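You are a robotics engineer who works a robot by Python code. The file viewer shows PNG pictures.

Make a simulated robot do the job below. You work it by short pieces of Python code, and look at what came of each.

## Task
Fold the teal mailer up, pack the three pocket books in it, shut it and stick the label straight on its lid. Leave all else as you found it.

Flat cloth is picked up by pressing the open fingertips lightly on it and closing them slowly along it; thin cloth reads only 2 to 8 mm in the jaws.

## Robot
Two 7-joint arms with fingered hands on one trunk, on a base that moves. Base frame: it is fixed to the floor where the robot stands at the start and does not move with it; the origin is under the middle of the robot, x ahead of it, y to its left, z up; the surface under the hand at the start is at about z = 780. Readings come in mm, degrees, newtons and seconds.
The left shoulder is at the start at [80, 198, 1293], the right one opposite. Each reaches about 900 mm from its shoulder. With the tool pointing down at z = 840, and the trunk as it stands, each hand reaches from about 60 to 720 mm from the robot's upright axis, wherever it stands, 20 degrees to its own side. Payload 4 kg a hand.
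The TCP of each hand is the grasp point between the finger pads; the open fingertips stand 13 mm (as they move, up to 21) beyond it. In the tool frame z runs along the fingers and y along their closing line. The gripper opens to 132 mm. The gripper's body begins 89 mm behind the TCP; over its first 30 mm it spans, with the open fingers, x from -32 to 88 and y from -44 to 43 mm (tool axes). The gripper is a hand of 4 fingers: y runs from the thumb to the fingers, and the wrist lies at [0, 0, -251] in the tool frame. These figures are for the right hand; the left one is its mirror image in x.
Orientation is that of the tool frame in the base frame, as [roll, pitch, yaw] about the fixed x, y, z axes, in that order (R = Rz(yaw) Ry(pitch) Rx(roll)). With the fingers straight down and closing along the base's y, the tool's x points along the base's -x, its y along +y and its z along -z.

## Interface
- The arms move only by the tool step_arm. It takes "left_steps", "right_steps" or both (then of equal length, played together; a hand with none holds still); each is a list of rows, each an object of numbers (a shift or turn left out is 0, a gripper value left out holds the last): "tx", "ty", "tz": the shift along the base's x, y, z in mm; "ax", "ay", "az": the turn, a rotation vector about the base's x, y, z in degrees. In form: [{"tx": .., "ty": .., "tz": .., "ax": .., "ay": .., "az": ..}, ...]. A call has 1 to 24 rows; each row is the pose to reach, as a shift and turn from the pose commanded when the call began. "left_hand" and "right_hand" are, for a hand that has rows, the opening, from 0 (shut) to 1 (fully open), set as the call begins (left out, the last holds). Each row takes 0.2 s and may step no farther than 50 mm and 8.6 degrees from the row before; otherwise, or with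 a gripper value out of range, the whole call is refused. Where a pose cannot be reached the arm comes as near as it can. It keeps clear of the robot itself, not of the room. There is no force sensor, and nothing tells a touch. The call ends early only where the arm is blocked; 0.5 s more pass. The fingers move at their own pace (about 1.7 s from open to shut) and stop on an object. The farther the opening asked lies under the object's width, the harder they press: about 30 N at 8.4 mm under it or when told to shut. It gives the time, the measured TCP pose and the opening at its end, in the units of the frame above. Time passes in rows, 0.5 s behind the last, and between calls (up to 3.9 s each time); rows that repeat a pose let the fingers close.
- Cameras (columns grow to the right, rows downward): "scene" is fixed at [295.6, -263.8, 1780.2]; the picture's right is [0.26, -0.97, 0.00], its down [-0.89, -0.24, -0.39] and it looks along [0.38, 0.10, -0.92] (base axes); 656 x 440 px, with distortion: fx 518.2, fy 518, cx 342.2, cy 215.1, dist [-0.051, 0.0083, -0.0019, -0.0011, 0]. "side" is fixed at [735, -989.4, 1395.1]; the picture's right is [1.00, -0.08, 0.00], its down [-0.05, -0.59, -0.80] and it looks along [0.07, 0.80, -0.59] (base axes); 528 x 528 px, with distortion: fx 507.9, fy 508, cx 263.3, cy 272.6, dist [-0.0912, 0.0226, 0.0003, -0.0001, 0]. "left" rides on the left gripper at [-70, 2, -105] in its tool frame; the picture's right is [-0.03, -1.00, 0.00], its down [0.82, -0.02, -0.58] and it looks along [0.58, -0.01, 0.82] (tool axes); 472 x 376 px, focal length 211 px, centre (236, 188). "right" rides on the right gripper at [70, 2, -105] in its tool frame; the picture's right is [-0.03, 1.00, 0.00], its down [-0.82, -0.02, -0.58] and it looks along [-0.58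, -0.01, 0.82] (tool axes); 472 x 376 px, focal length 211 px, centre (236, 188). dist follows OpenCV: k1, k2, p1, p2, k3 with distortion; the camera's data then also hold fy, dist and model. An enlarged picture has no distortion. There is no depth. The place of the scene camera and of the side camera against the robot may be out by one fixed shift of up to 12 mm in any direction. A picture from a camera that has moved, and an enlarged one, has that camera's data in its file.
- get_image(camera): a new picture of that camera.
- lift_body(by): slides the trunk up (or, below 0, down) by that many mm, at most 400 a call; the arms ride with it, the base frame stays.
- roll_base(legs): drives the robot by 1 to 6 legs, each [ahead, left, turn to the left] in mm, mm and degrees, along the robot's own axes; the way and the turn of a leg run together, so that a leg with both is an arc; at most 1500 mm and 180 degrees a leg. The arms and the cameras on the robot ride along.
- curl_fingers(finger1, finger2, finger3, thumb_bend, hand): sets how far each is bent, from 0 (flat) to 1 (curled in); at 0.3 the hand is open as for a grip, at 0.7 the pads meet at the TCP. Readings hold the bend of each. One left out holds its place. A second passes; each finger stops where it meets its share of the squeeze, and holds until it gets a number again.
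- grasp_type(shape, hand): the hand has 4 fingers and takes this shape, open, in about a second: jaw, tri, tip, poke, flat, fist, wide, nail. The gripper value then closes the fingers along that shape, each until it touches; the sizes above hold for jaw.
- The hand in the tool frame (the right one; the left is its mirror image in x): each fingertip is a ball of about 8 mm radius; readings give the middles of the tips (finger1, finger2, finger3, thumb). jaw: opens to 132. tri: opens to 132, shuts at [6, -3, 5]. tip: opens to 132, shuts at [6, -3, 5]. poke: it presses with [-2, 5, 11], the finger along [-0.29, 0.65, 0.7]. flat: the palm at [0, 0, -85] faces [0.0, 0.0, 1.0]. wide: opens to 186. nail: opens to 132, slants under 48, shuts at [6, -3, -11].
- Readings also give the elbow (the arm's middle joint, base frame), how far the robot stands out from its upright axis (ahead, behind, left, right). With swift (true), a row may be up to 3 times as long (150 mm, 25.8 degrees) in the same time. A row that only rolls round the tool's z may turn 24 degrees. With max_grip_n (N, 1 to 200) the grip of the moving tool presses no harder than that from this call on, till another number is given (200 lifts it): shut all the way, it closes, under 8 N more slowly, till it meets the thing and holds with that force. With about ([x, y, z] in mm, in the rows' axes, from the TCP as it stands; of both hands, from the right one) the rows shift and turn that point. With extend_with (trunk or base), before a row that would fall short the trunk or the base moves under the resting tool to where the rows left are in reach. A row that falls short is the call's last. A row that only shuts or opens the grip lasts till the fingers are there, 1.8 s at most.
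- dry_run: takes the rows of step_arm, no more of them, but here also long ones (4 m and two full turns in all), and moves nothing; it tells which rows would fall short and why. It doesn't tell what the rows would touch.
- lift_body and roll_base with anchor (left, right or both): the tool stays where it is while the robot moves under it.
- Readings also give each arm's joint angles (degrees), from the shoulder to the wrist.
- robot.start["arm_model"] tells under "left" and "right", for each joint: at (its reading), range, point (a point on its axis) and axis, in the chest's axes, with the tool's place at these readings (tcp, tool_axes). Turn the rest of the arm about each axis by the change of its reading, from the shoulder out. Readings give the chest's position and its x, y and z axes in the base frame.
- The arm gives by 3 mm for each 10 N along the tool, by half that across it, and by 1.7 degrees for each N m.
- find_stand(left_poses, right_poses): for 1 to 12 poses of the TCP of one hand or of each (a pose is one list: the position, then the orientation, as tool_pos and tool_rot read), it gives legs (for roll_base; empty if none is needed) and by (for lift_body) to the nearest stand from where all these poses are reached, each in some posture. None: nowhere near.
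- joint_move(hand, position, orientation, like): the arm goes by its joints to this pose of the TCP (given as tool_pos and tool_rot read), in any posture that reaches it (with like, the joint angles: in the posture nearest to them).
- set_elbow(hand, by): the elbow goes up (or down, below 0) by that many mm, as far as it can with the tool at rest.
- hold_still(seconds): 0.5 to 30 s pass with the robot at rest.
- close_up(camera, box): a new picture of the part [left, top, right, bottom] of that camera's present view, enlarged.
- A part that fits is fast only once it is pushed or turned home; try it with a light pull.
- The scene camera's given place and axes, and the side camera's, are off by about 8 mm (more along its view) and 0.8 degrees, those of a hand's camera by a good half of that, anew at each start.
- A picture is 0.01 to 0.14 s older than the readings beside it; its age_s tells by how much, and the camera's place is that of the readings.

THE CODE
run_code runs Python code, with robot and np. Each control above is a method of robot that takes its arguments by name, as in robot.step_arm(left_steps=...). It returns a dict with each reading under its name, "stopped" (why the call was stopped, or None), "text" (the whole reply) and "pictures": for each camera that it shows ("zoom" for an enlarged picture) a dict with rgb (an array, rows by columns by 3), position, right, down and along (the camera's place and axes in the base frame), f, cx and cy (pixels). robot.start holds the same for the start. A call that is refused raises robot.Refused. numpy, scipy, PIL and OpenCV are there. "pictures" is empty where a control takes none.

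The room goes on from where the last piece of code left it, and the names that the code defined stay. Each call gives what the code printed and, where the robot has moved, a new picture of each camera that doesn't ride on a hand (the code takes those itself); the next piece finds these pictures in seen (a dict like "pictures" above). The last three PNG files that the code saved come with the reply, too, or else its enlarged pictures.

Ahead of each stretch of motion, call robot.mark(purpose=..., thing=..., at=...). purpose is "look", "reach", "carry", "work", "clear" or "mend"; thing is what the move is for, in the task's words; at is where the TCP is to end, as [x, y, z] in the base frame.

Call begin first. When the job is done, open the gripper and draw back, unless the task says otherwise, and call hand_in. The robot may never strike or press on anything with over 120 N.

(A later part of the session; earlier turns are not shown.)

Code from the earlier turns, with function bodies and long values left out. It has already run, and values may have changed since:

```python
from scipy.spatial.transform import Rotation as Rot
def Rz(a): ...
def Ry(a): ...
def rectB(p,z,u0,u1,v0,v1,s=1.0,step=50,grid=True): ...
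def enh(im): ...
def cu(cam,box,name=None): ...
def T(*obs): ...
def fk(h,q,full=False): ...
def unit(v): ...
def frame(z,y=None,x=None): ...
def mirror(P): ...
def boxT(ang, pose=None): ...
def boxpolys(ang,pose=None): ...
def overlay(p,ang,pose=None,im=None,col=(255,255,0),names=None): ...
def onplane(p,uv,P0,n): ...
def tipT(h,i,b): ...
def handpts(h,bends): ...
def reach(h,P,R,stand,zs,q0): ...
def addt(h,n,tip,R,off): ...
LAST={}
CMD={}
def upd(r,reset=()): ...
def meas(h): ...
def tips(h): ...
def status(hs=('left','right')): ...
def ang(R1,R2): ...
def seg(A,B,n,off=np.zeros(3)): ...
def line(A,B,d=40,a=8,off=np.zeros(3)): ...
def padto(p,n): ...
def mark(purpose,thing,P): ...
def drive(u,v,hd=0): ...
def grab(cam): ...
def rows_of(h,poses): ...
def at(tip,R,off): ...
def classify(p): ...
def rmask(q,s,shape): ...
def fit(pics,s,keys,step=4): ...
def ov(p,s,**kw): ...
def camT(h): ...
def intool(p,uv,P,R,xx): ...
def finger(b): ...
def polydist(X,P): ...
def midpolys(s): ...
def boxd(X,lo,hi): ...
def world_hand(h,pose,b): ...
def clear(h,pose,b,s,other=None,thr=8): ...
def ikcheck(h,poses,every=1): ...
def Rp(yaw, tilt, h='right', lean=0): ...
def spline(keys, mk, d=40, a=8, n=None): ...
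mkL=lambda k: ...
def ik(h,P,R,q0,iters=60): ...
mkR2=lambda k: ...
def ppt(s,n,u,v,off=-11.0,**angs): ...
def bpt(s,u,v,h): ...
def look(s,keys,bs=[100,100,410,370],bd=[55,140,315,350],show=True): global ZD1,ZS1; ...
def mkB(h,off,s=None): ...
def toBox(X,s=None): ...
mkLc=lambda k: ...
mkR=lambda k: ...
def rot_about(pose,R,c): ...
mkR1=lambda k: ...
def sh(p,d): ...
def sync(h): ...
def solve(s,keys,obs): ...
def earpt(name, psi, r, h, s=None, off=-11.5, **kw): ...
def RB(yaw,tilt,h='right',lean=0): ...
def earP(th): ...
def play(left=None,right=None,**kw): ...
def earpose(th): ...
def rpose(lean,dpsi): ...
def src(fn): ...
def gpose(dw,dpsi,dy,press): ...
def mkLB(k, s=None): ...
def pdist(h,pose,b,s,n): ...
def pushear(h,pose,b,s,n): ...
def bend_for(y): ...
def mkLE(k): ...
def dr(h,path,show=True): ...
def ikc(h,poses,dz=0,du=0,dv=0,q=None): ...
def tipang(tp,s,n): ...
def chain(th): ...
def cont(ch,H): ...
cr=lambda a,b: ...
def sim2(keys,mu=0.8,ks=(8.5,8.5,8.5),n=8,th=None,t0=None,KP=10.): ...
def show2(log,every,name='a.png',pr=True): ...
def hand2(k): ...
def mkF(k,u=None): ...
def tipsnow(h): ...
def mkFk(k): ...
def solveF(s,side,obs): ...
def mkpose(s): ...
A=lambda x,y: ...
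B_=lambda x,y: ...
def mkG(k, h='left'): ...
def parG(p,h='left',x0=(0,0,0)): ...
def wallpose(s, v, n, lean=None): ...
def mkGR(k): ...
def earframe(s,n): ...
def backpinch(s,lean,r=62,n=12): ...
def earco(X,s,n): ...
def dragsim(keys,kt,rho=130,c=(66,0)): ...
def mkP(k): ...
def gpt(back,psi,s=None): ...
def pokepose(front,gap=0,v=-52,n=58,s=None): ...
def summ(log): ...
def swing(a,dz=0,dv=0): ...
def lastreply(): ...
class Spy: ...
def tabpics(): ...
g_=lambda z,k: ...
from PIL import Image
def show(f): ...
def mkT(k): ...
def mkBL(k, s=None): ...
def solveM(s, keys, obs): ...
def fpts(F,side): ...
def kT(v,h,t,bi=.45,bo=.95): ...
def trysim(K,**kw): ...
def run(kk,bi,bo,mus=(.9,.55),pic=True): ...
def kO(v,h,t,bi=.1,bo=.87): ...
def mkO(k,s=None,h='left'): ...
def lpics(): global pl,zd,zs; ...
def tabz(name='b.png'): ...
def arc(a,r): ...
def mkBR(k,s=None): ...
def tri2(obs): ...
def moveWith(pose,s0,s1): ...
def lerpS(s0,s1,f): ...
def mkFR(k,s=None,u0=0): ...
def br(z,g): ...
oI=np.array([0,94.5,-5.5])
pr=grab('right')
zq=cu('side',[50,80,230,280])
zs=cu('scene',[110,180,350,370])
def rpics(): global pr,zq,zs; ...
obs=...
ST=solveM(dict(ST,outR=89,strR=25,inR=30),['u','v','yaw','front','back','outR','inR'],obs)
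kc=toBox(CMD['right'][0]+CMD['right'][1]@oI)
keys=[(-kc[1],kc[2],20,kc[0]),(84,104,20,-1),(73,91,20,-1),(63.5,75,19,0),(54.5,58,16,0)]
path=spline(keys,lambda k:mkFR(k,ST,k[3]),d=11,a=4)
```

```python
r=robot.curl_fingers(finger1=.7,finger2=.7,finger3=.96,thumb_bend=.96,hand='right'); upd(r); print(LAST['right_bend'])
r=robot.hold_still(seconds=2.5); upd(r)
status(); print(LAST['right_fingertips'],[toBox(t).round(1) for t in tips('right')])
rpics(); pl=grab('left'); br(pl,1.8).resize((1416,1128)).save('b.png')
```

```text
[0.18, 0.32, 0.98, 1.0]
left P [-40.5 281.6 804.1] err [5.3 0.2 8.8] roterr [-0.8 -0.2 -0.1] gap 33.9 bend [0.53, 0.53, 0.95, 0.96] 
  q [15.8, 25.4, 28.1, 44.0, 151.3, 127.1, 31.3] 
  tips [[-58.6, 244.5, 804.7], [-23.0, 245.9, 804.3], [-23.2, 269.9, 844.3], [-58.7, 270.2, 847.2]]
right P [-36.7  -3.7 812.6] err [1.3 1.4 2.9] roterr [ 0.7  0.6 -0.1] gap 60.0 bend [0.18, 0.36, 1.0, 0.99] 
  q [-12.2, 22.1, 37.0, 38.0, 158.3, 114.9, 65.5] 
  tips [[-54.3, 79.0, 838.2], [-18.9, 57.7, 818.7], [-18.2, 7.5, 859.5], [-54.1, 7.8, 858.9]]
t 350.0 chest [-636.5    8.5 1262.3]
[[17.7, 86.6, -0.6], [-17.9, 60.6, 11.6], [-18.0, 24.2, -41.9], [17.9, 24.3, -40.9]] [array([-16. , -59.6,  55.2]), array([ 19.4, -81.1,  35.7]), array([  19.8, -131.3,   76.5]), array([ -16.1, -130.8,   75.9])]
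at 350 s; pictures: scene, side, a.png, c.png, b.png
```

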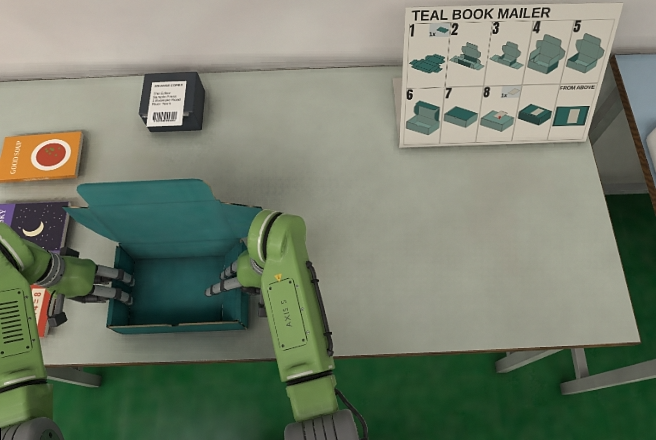

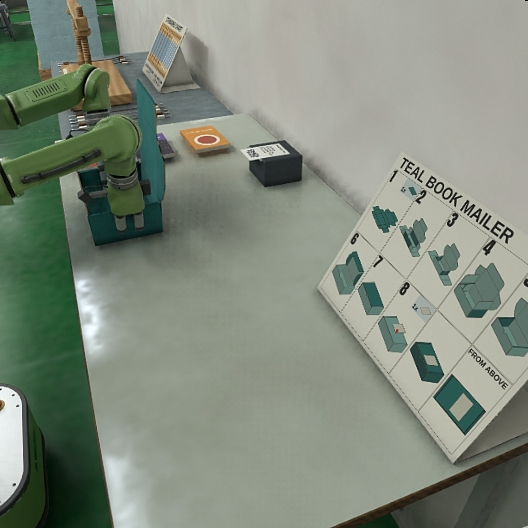

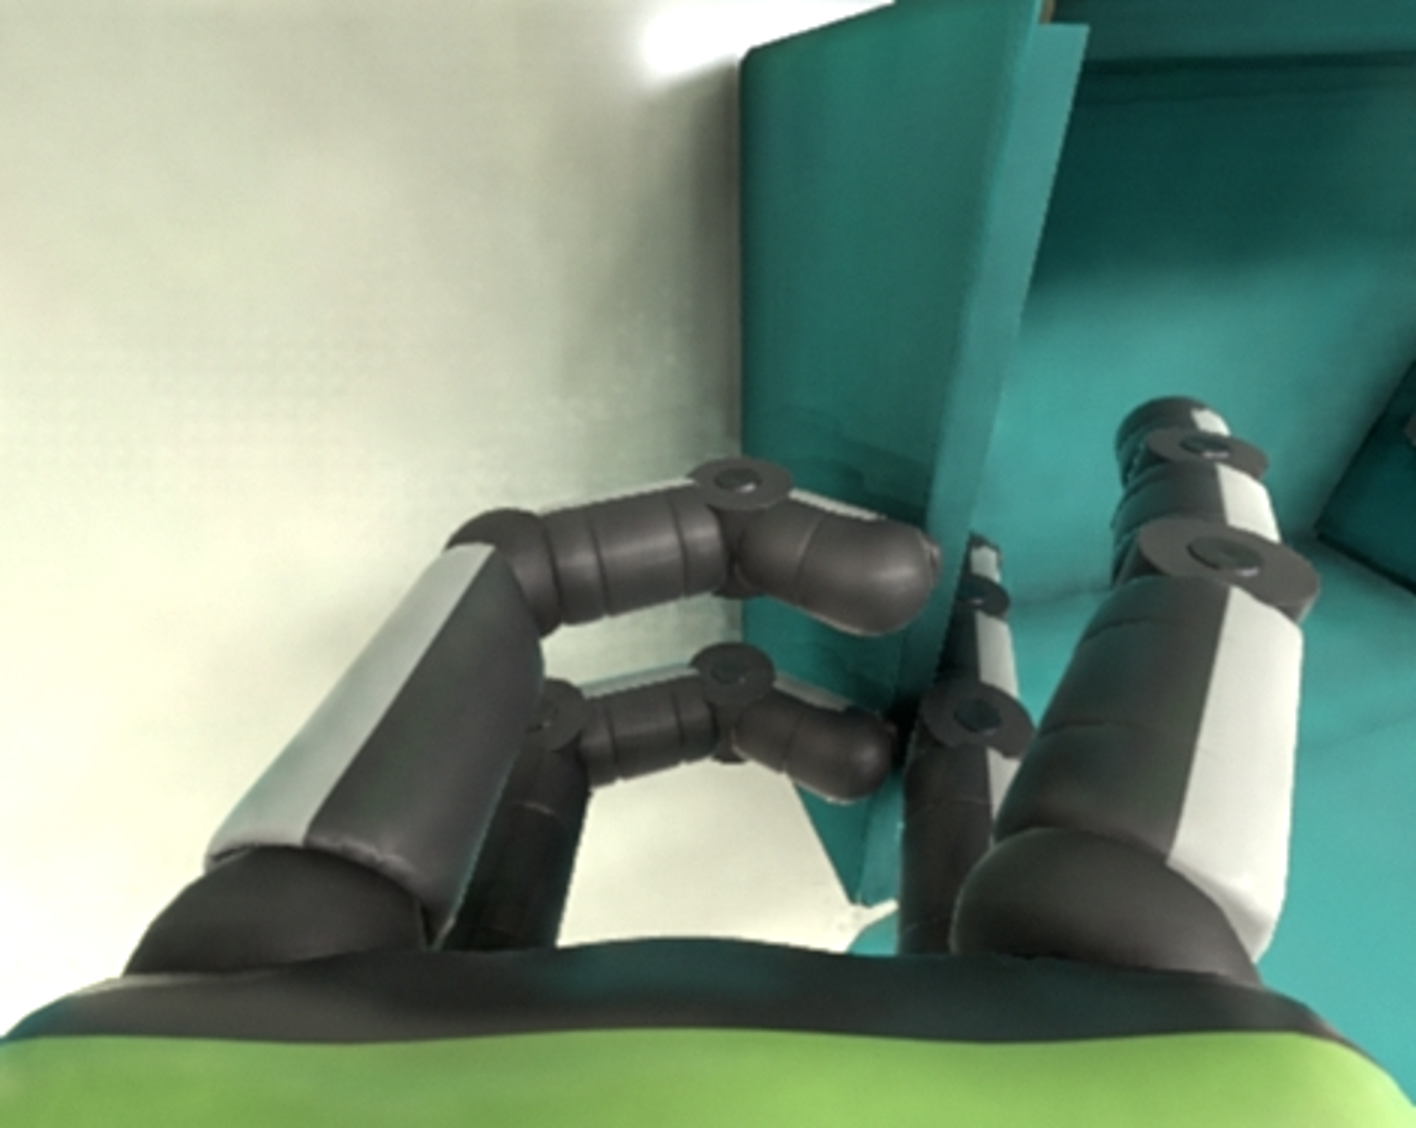

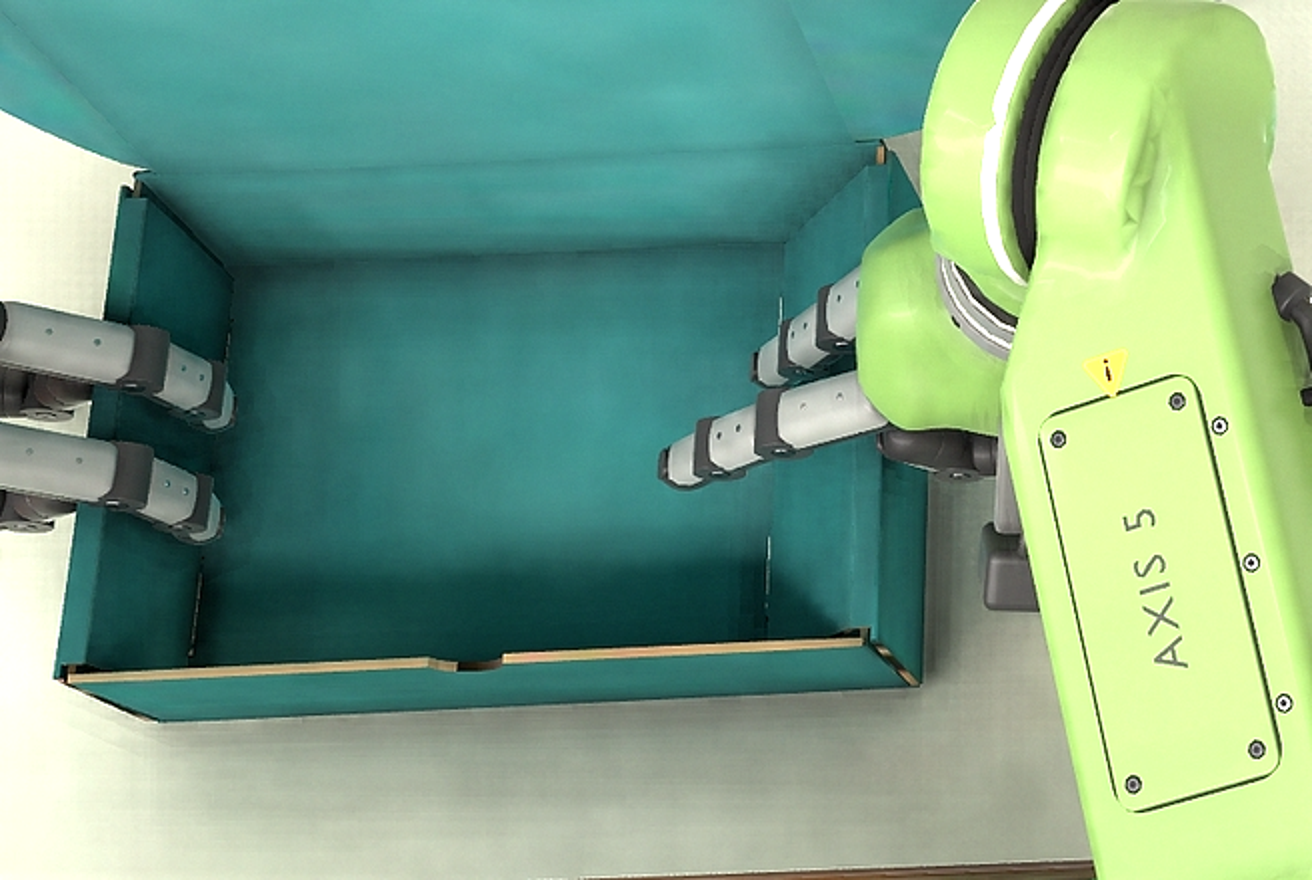

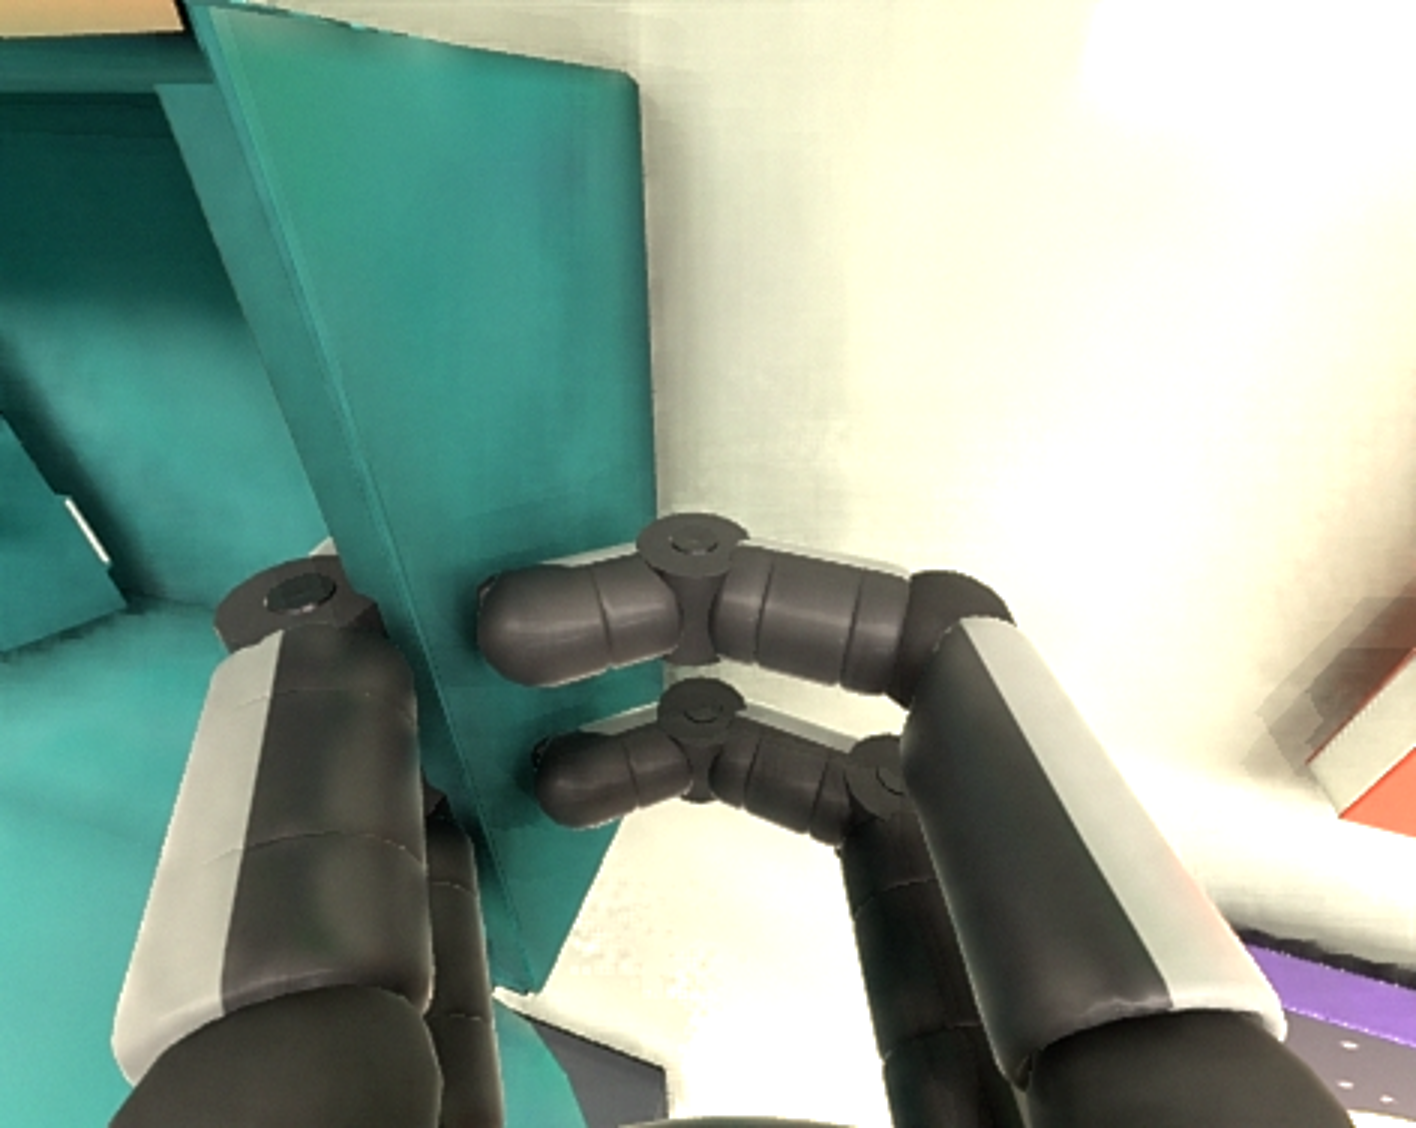

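```python
Pc=CMD['right']
play(right=[sh(Pc,[0,0.7,-3]),sh(Pc,[0,1.5,-6])])
r=robot.curl_fingers(finger1=.7,finger2=.7,finger3=1.0,thumb_bend=1.0,hand='right'); upd(r); print(LAST['right_bend'])
r=robot.hold_still(seconds=3); upd(r)
status(('right',)); print(LAST['right_fingertips'],[toBox(t).round(1) for t in tips('right')])
rpics()
```

```text
[0.45, 0.29, 1.0, 1.0]
right P [-37.   -1.  805.4] err [1.  2.6 1.7] roterr [ 1.   0.8 -0.6] gap 47.1 bend [0.46, 0.28, 1.0, 1.0] 
  q [-12.3, 22.6, 35.7, 37.8, 159.5, 113.5, 66.7] 
  tips [[-55.4, 46.5, 807.8], [-17.9, 71.8, 819.9], [-17.9, 5.5, 853.2], [-55.1, 6.0, 854.3]]
t 355.2 chest [-636.7    9.8 1263.9]
[[18.7, 45.9, 11.8], [-18.4, 74.0, 7.2], [-18.4, 20.3, -44.0], [18.9, 20.8, -44.5]] [array([-17.1, -92.1,  24.8]), array([ 20.4, -67. ,  36.9]), array([  20.1, -133.4,   70.2]), array([ -17.1, -132.6,   71.3])]
at 355 s; pictures: scene, side, a.png, b.png, c.png
```

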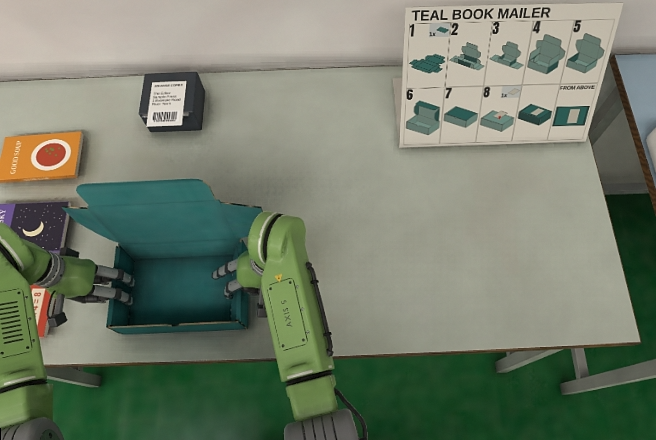

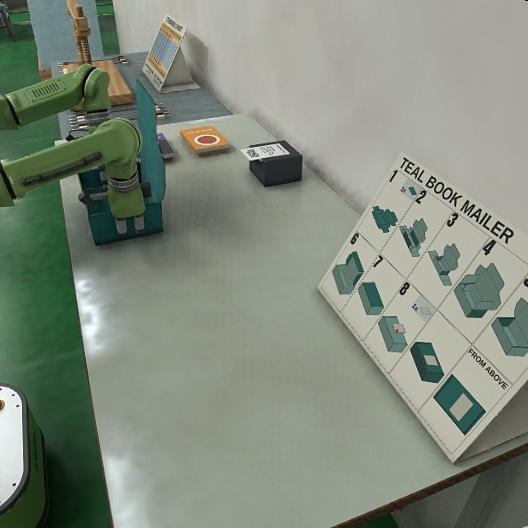

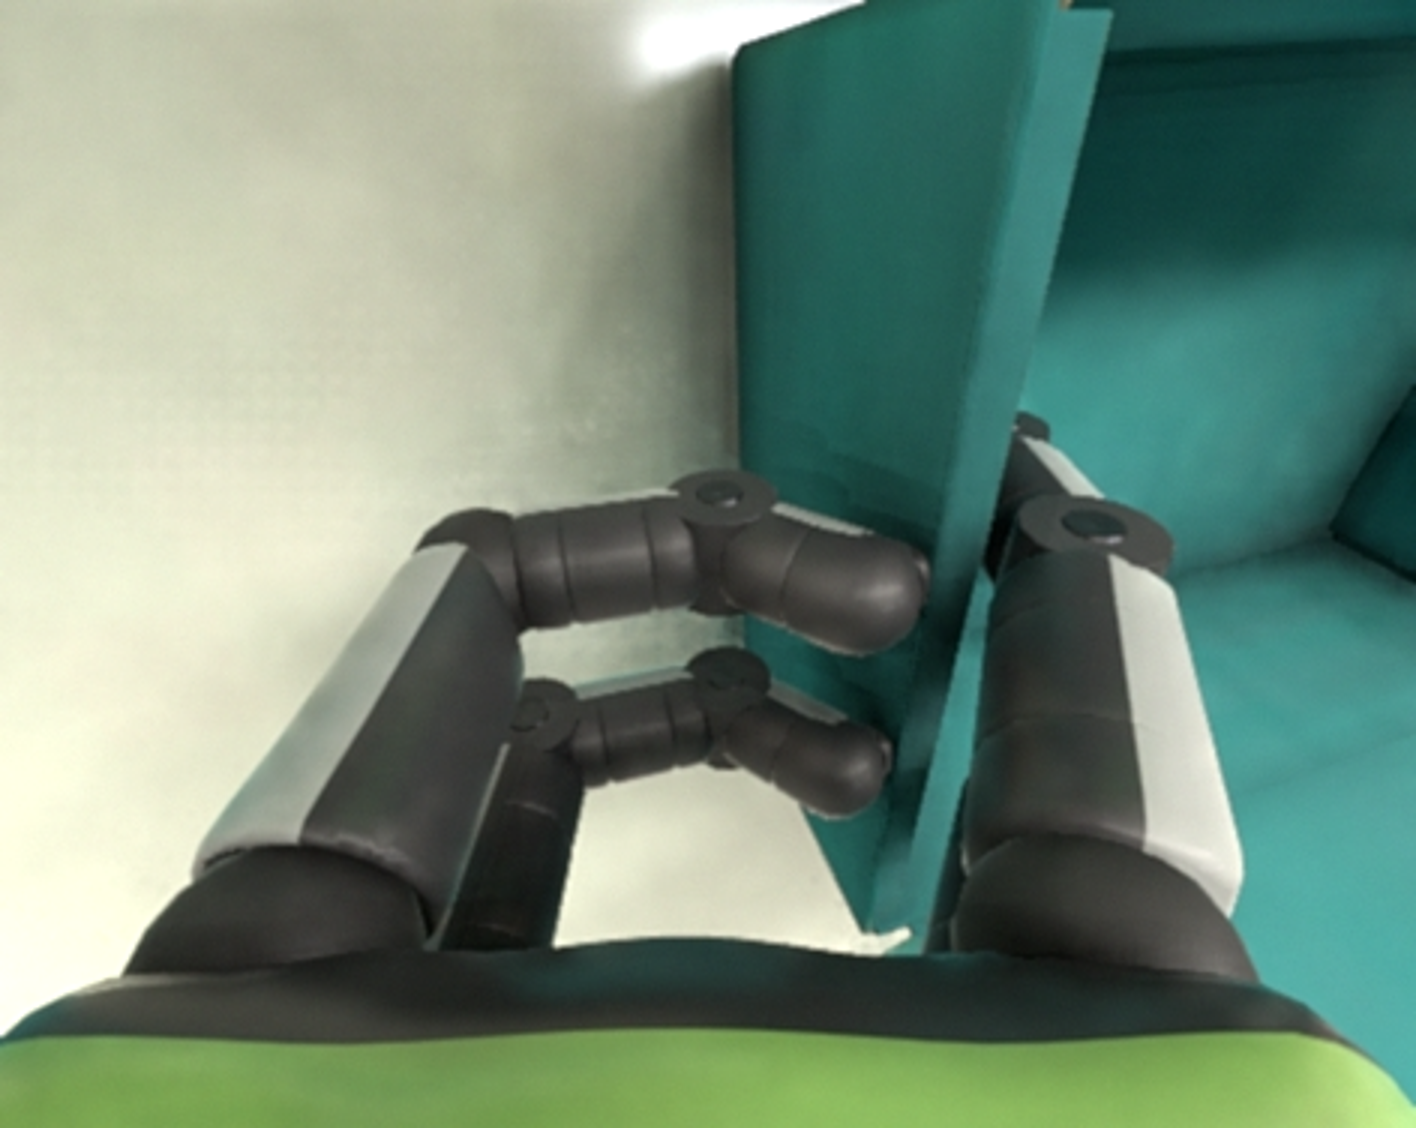

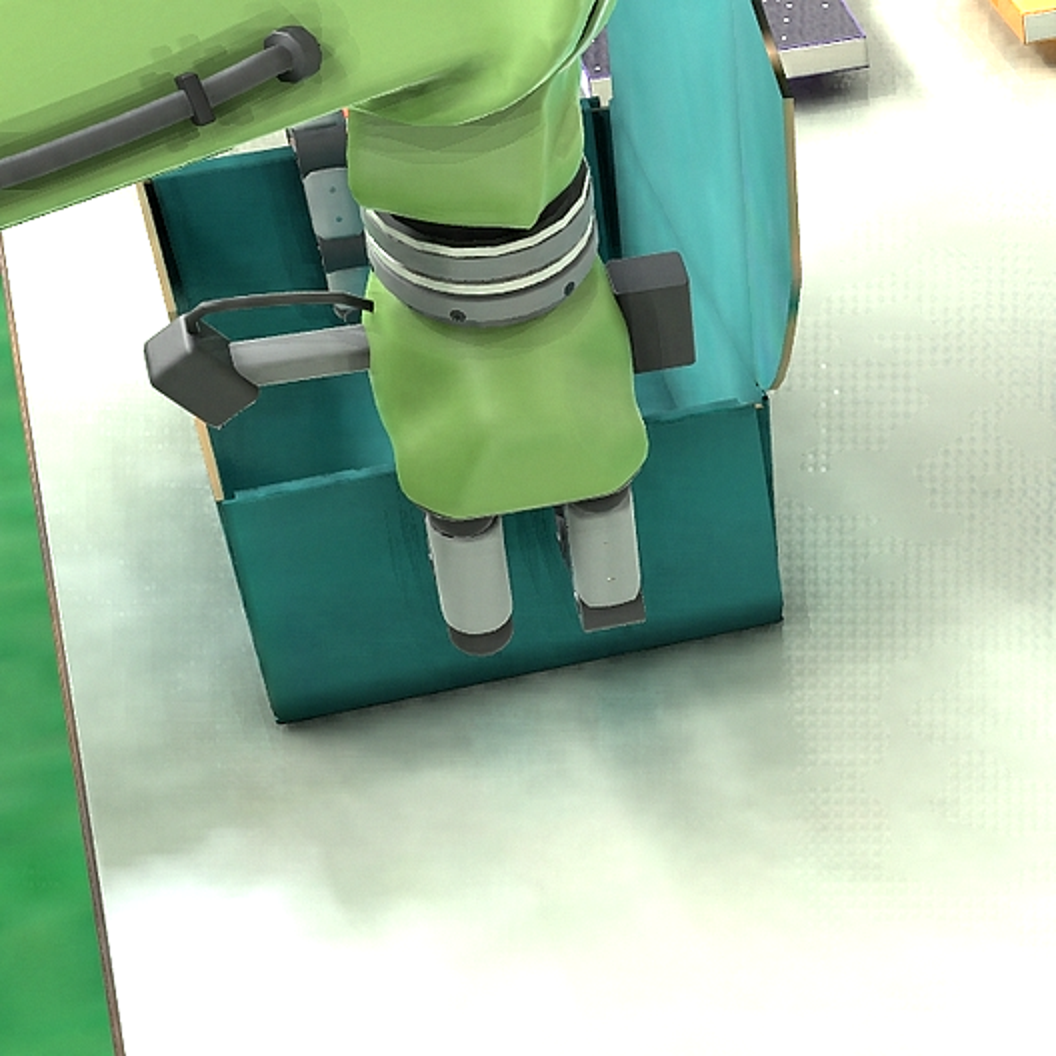

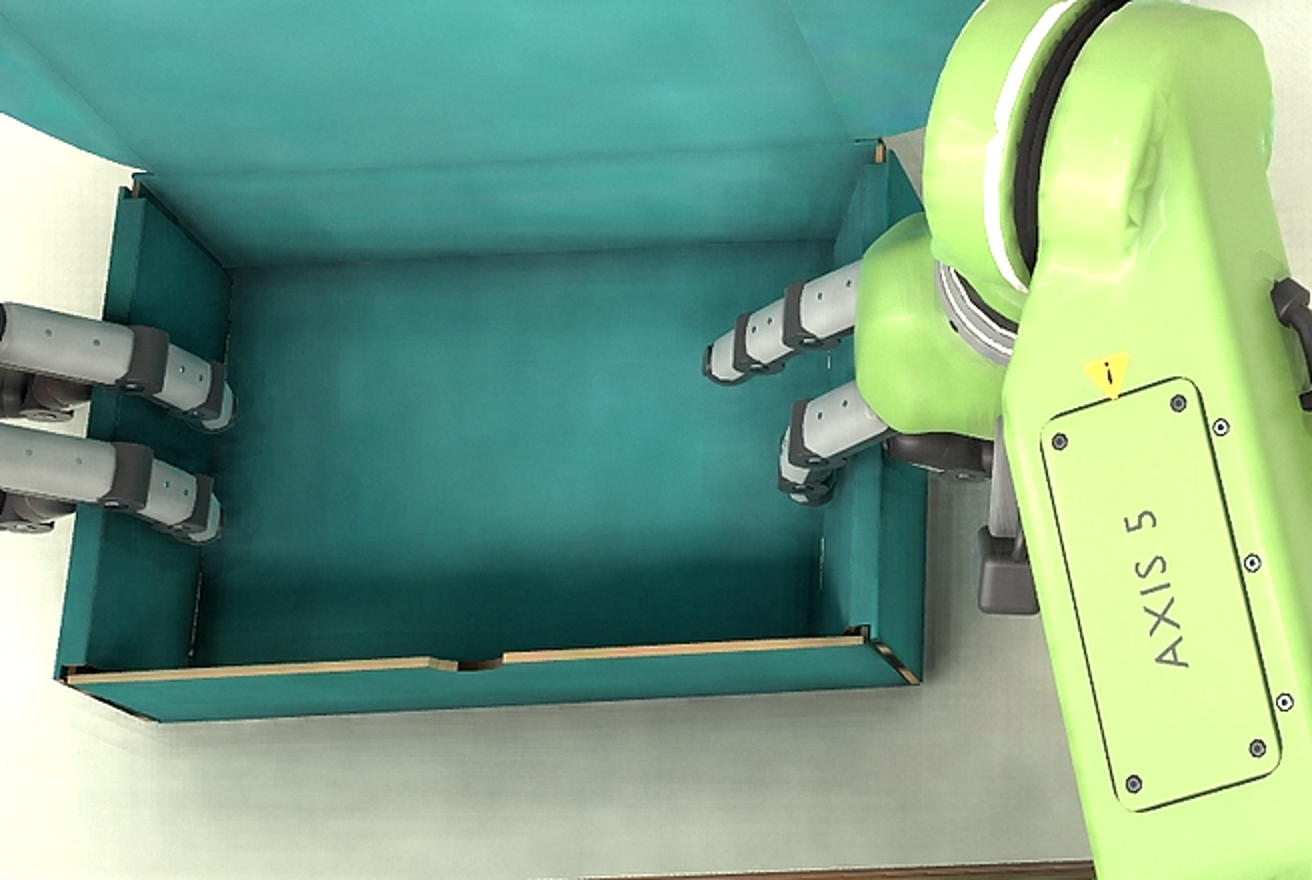

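```python
r=robot.curl_fingers(finger2=.7,hand='right'); upd(r); print(LAST['right_bend'])
r=robot.hold_still(seconds=2); upd(r)
status(('right',)); print(LAST['right_fingertips'],[toBox(t).round(1) for t in tips('right')])
rpics()
```

```text
[0.47, 0.46, 1.0, 1.0]
right P [-37.7  -0.6 811.2] err [0.3 3.1 7.5] roterr [1.8 0.4 0.7] gap 43.1 bend [0.49, 0.48, 1.0, 1.0] 
  q [-11.9, 22.9, 36.1, 37.6, 159.8, 114.3, 64.8] 
  tips [[-55.9, 40.8, 812.1], [-20.5, 43.0, 810.5], [-19.7, 6.7, 859.5], [-55.2, 13.6, 863.1]]
t 358.5 chest [-637.5    9.7 1263.3]
[[17.5, 39.9, 12.0], [-17.9, 41.0, 13.8], [-17.8, 21.4, -44.0], [17.6, 29.6, -44.9]] [array([-17.7, -97.8,  29.1]), array([ 17.7, -95.8,  27.5]), array([  18.4, -132.1,   76.5]), array([ -17.1, -125. ,   80.1])]
at 358 s; pictures: scene, side, a.png, b.png, c.png
```

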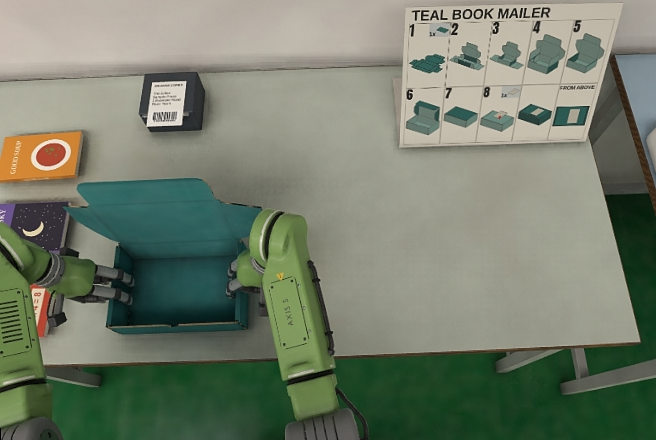

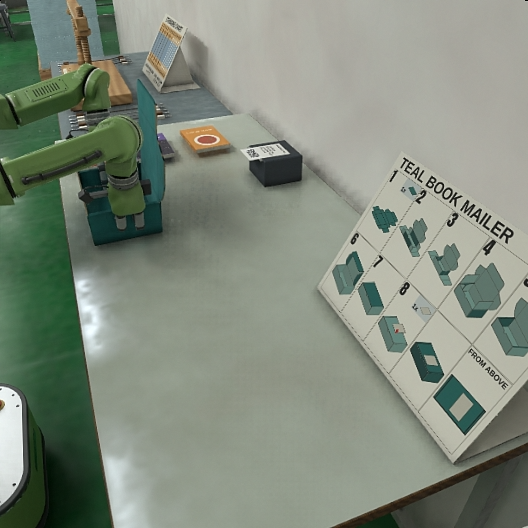

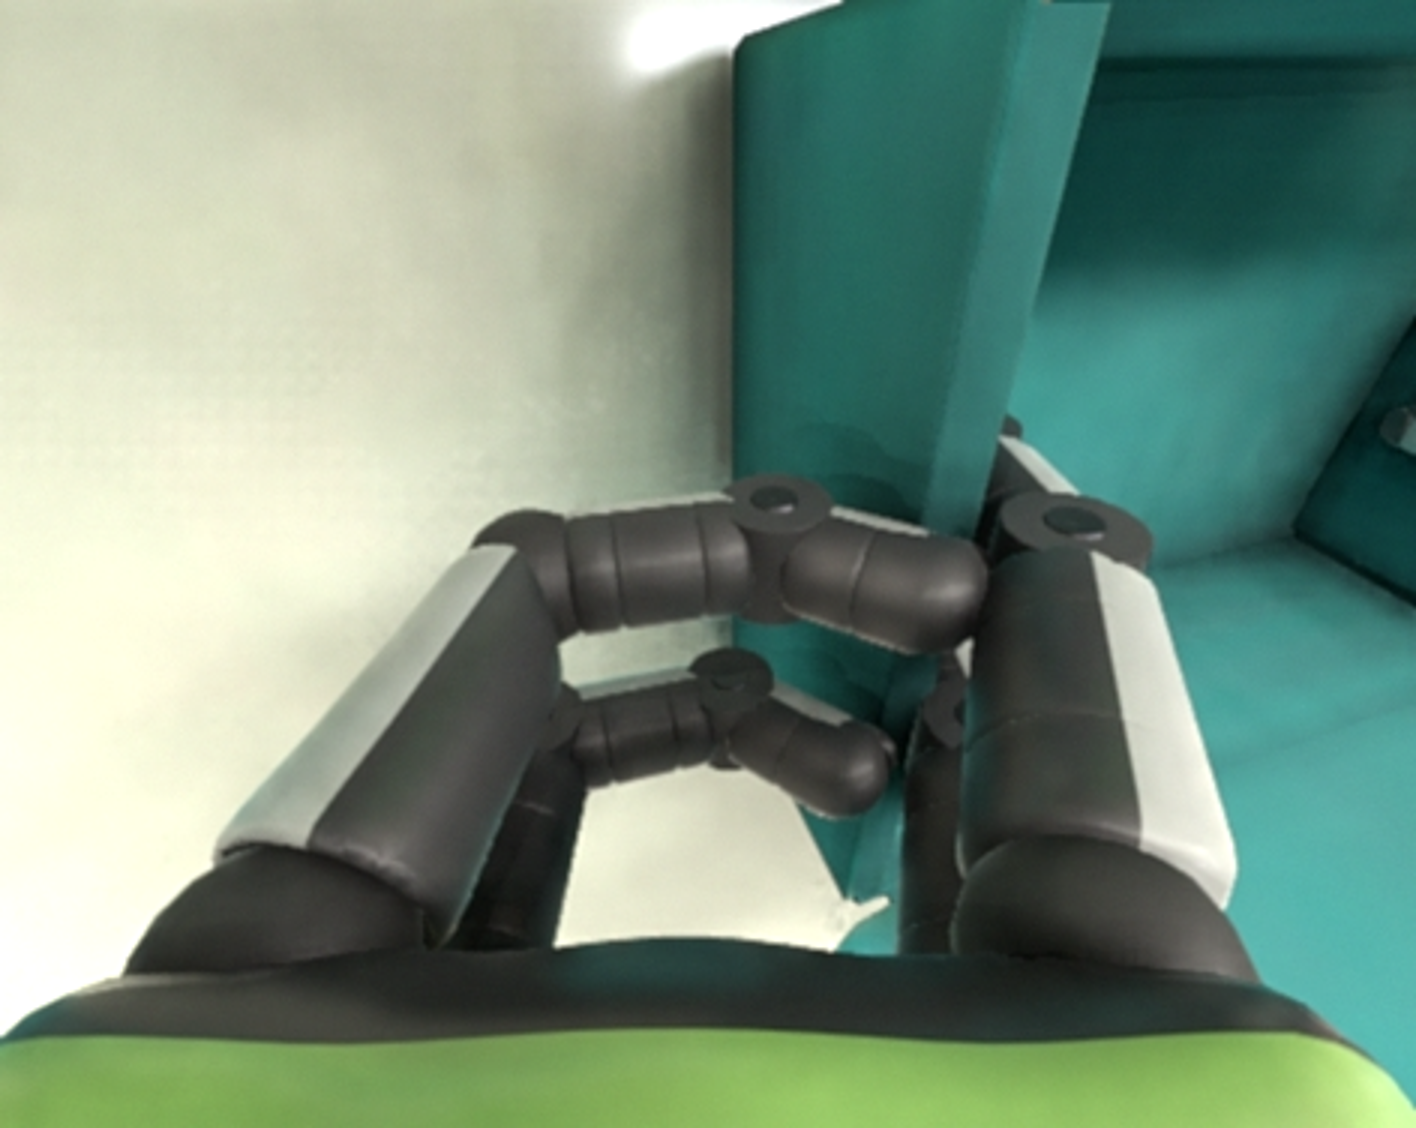

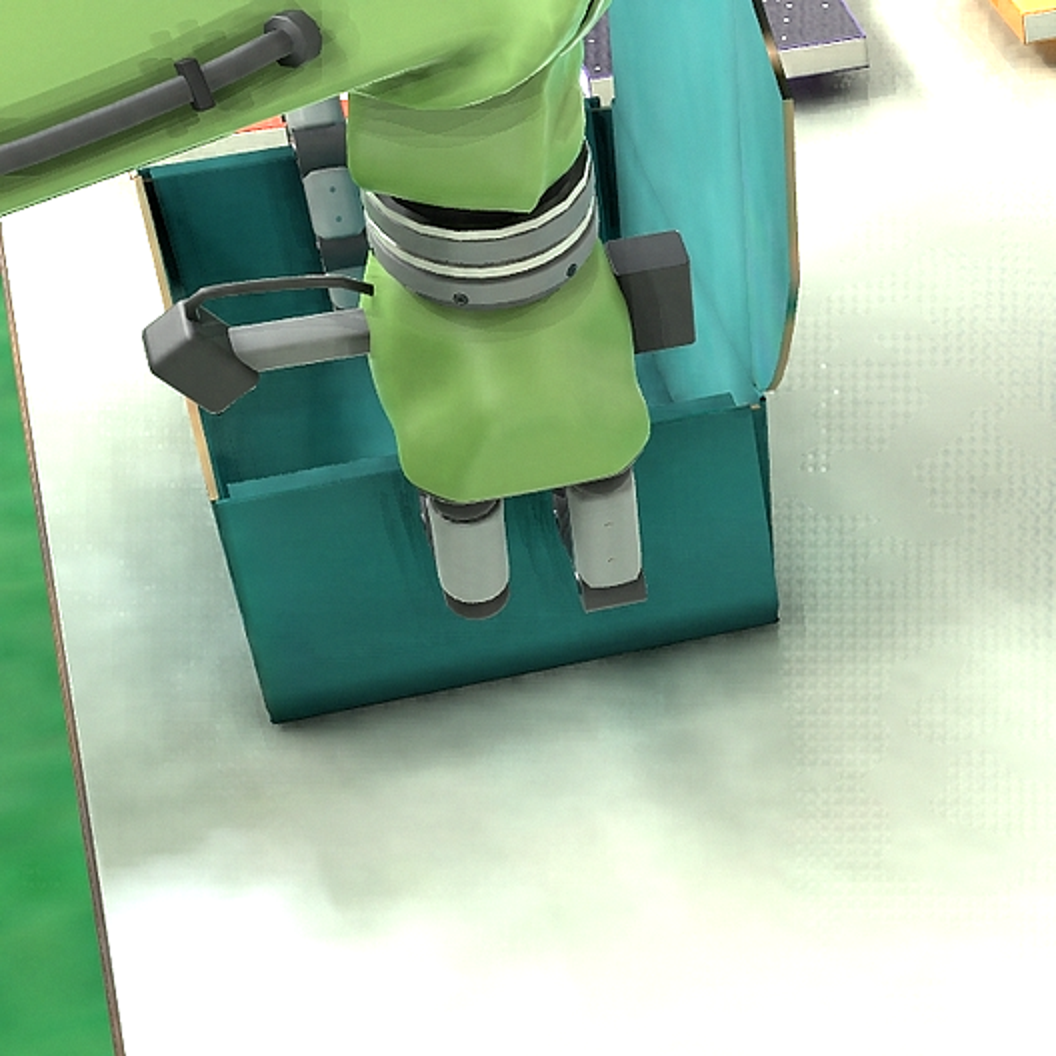

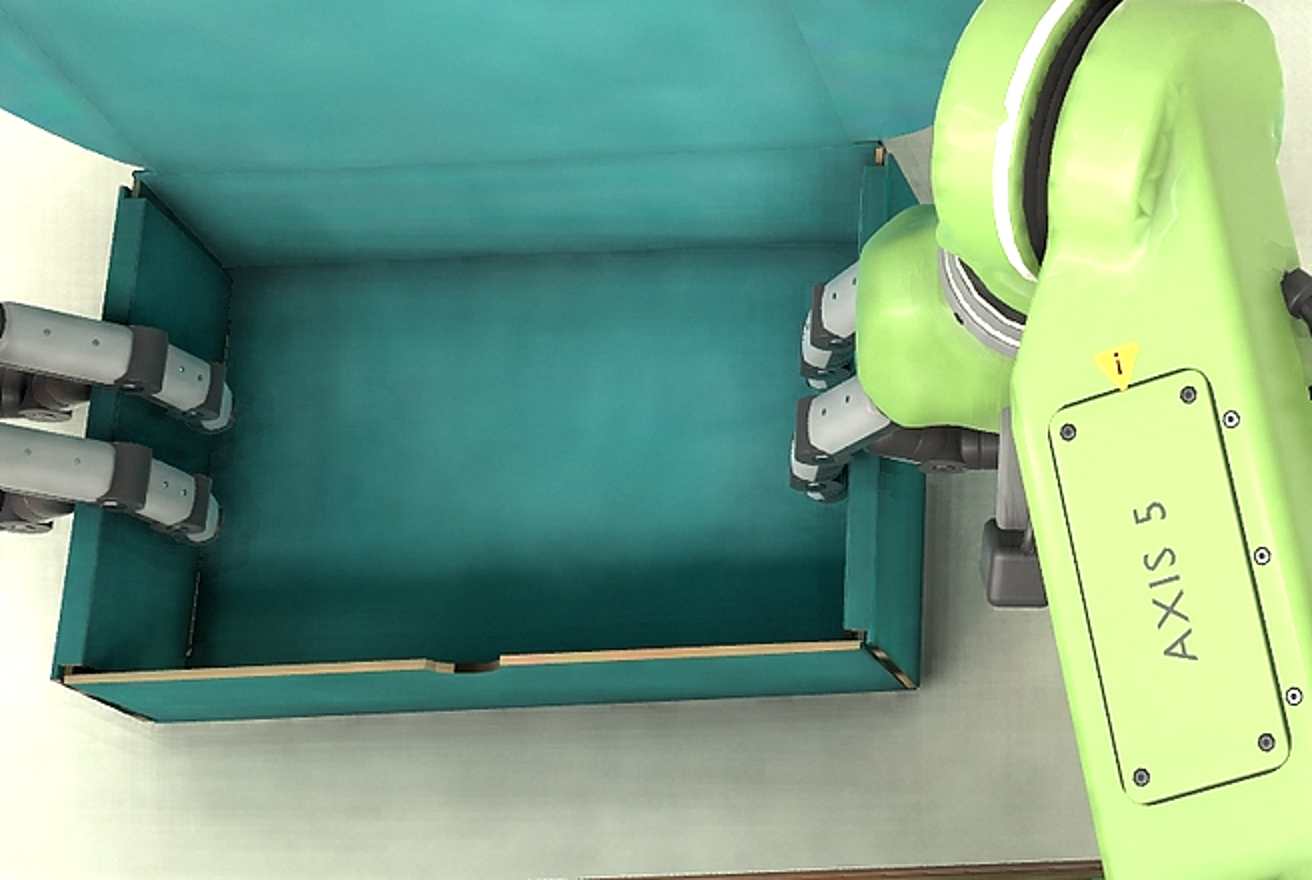

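```python
def ltab():
    z=cu('left',[0,120,70,215]); return br(z,2.5).resize((944,752))
i0=ltab()
Pc=CMD['right']; c=bpt(ST,0,-119,77)+(Pc[0]-meas('right')[0])
axu=Rz(ST['yaw'])@np.array([1.,0,0])
def sw(a,dz=0,dv=0): return sh(rot_about(Pc,Rot.from_rotvec(-np.radians(a)*axu).as_matrix(),c),[0,dv,dz])
path=[sw(2.5,1),sw(5,2),sw(7.5,2),sw(10,2)]
tl=np.array(LAST['right_fingertips']); print([toBox(path[-1][0]+path[-1][1]@t).round(1) for t in tl])
mark('work','teal mailer: press right inner wall out',path[-1][0])
play(right=path)
status(); print(LAST['right_fingertips'],[toBox(t).round(1) for t in tips('right')])
rpics(); i1=ltab()
W=Image.new('RGB',(1888,752)); W.paste(i0,(0,0)); W.paste(i1,(944,0)); W.save('d.png')
```

```text
[array([ -17.5, -109.6,   19.2]), array([  17.9, -108.3,   17.5]), array([  17.8, -133.8,   72.9]), array([ -17.6, -125.7,   74.7])]
left P [-40.9 280.7 804.2] err [ 4.9 -0.8  8.9] roterr [-0.8  0.  -0. ] gap 33.9 bend [0.53, 0.53, 0.95, 0.96] 
  q [15.7, 25.9, 27.8, 43.6, 151.4, 126.9, 31.5] 
  tips [[-58.9, 243.6, 804.9], [-23.3, 245.0, 804.4], [-23.3, 268.4, 844.5], [-58.9, 269.2, 847.4]]
right P [-37.   -5.7 821.3] err [ 0.9  6.1 11.4] roterr [2.7 0.6 0.3] gap 39.1 bend [0.49, 0.48, 1.0, 1.0] 
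  q [-15.3, 24.8, 37.9, 34.9, 148.8, 118.1, 66.1] 
  tips [[-55.8, 36.3, 815.4], [-19.8, 37.6, 812.6], [-18.8, 9.0, 867.8], [-55.2, 15.5, 865.8]]
t 359.8 chest [-638.3   10.4 1262.6]
[[18.4, 40.8, 12.4], [-17.7, 41.3, 14.9], [-17.8, 21.4, -44.0], [18.5, 27.8, -40.6]] [array([ -17.7, -102.3,   32.4]), array([  18.4, -101.2,   29.6]), array([  19.2, -129.8,   84.8]), array([ -17.2, -123.2,   82.8])]
at 360 s; pictures: scene, side, b.png, c.png, d.png
```

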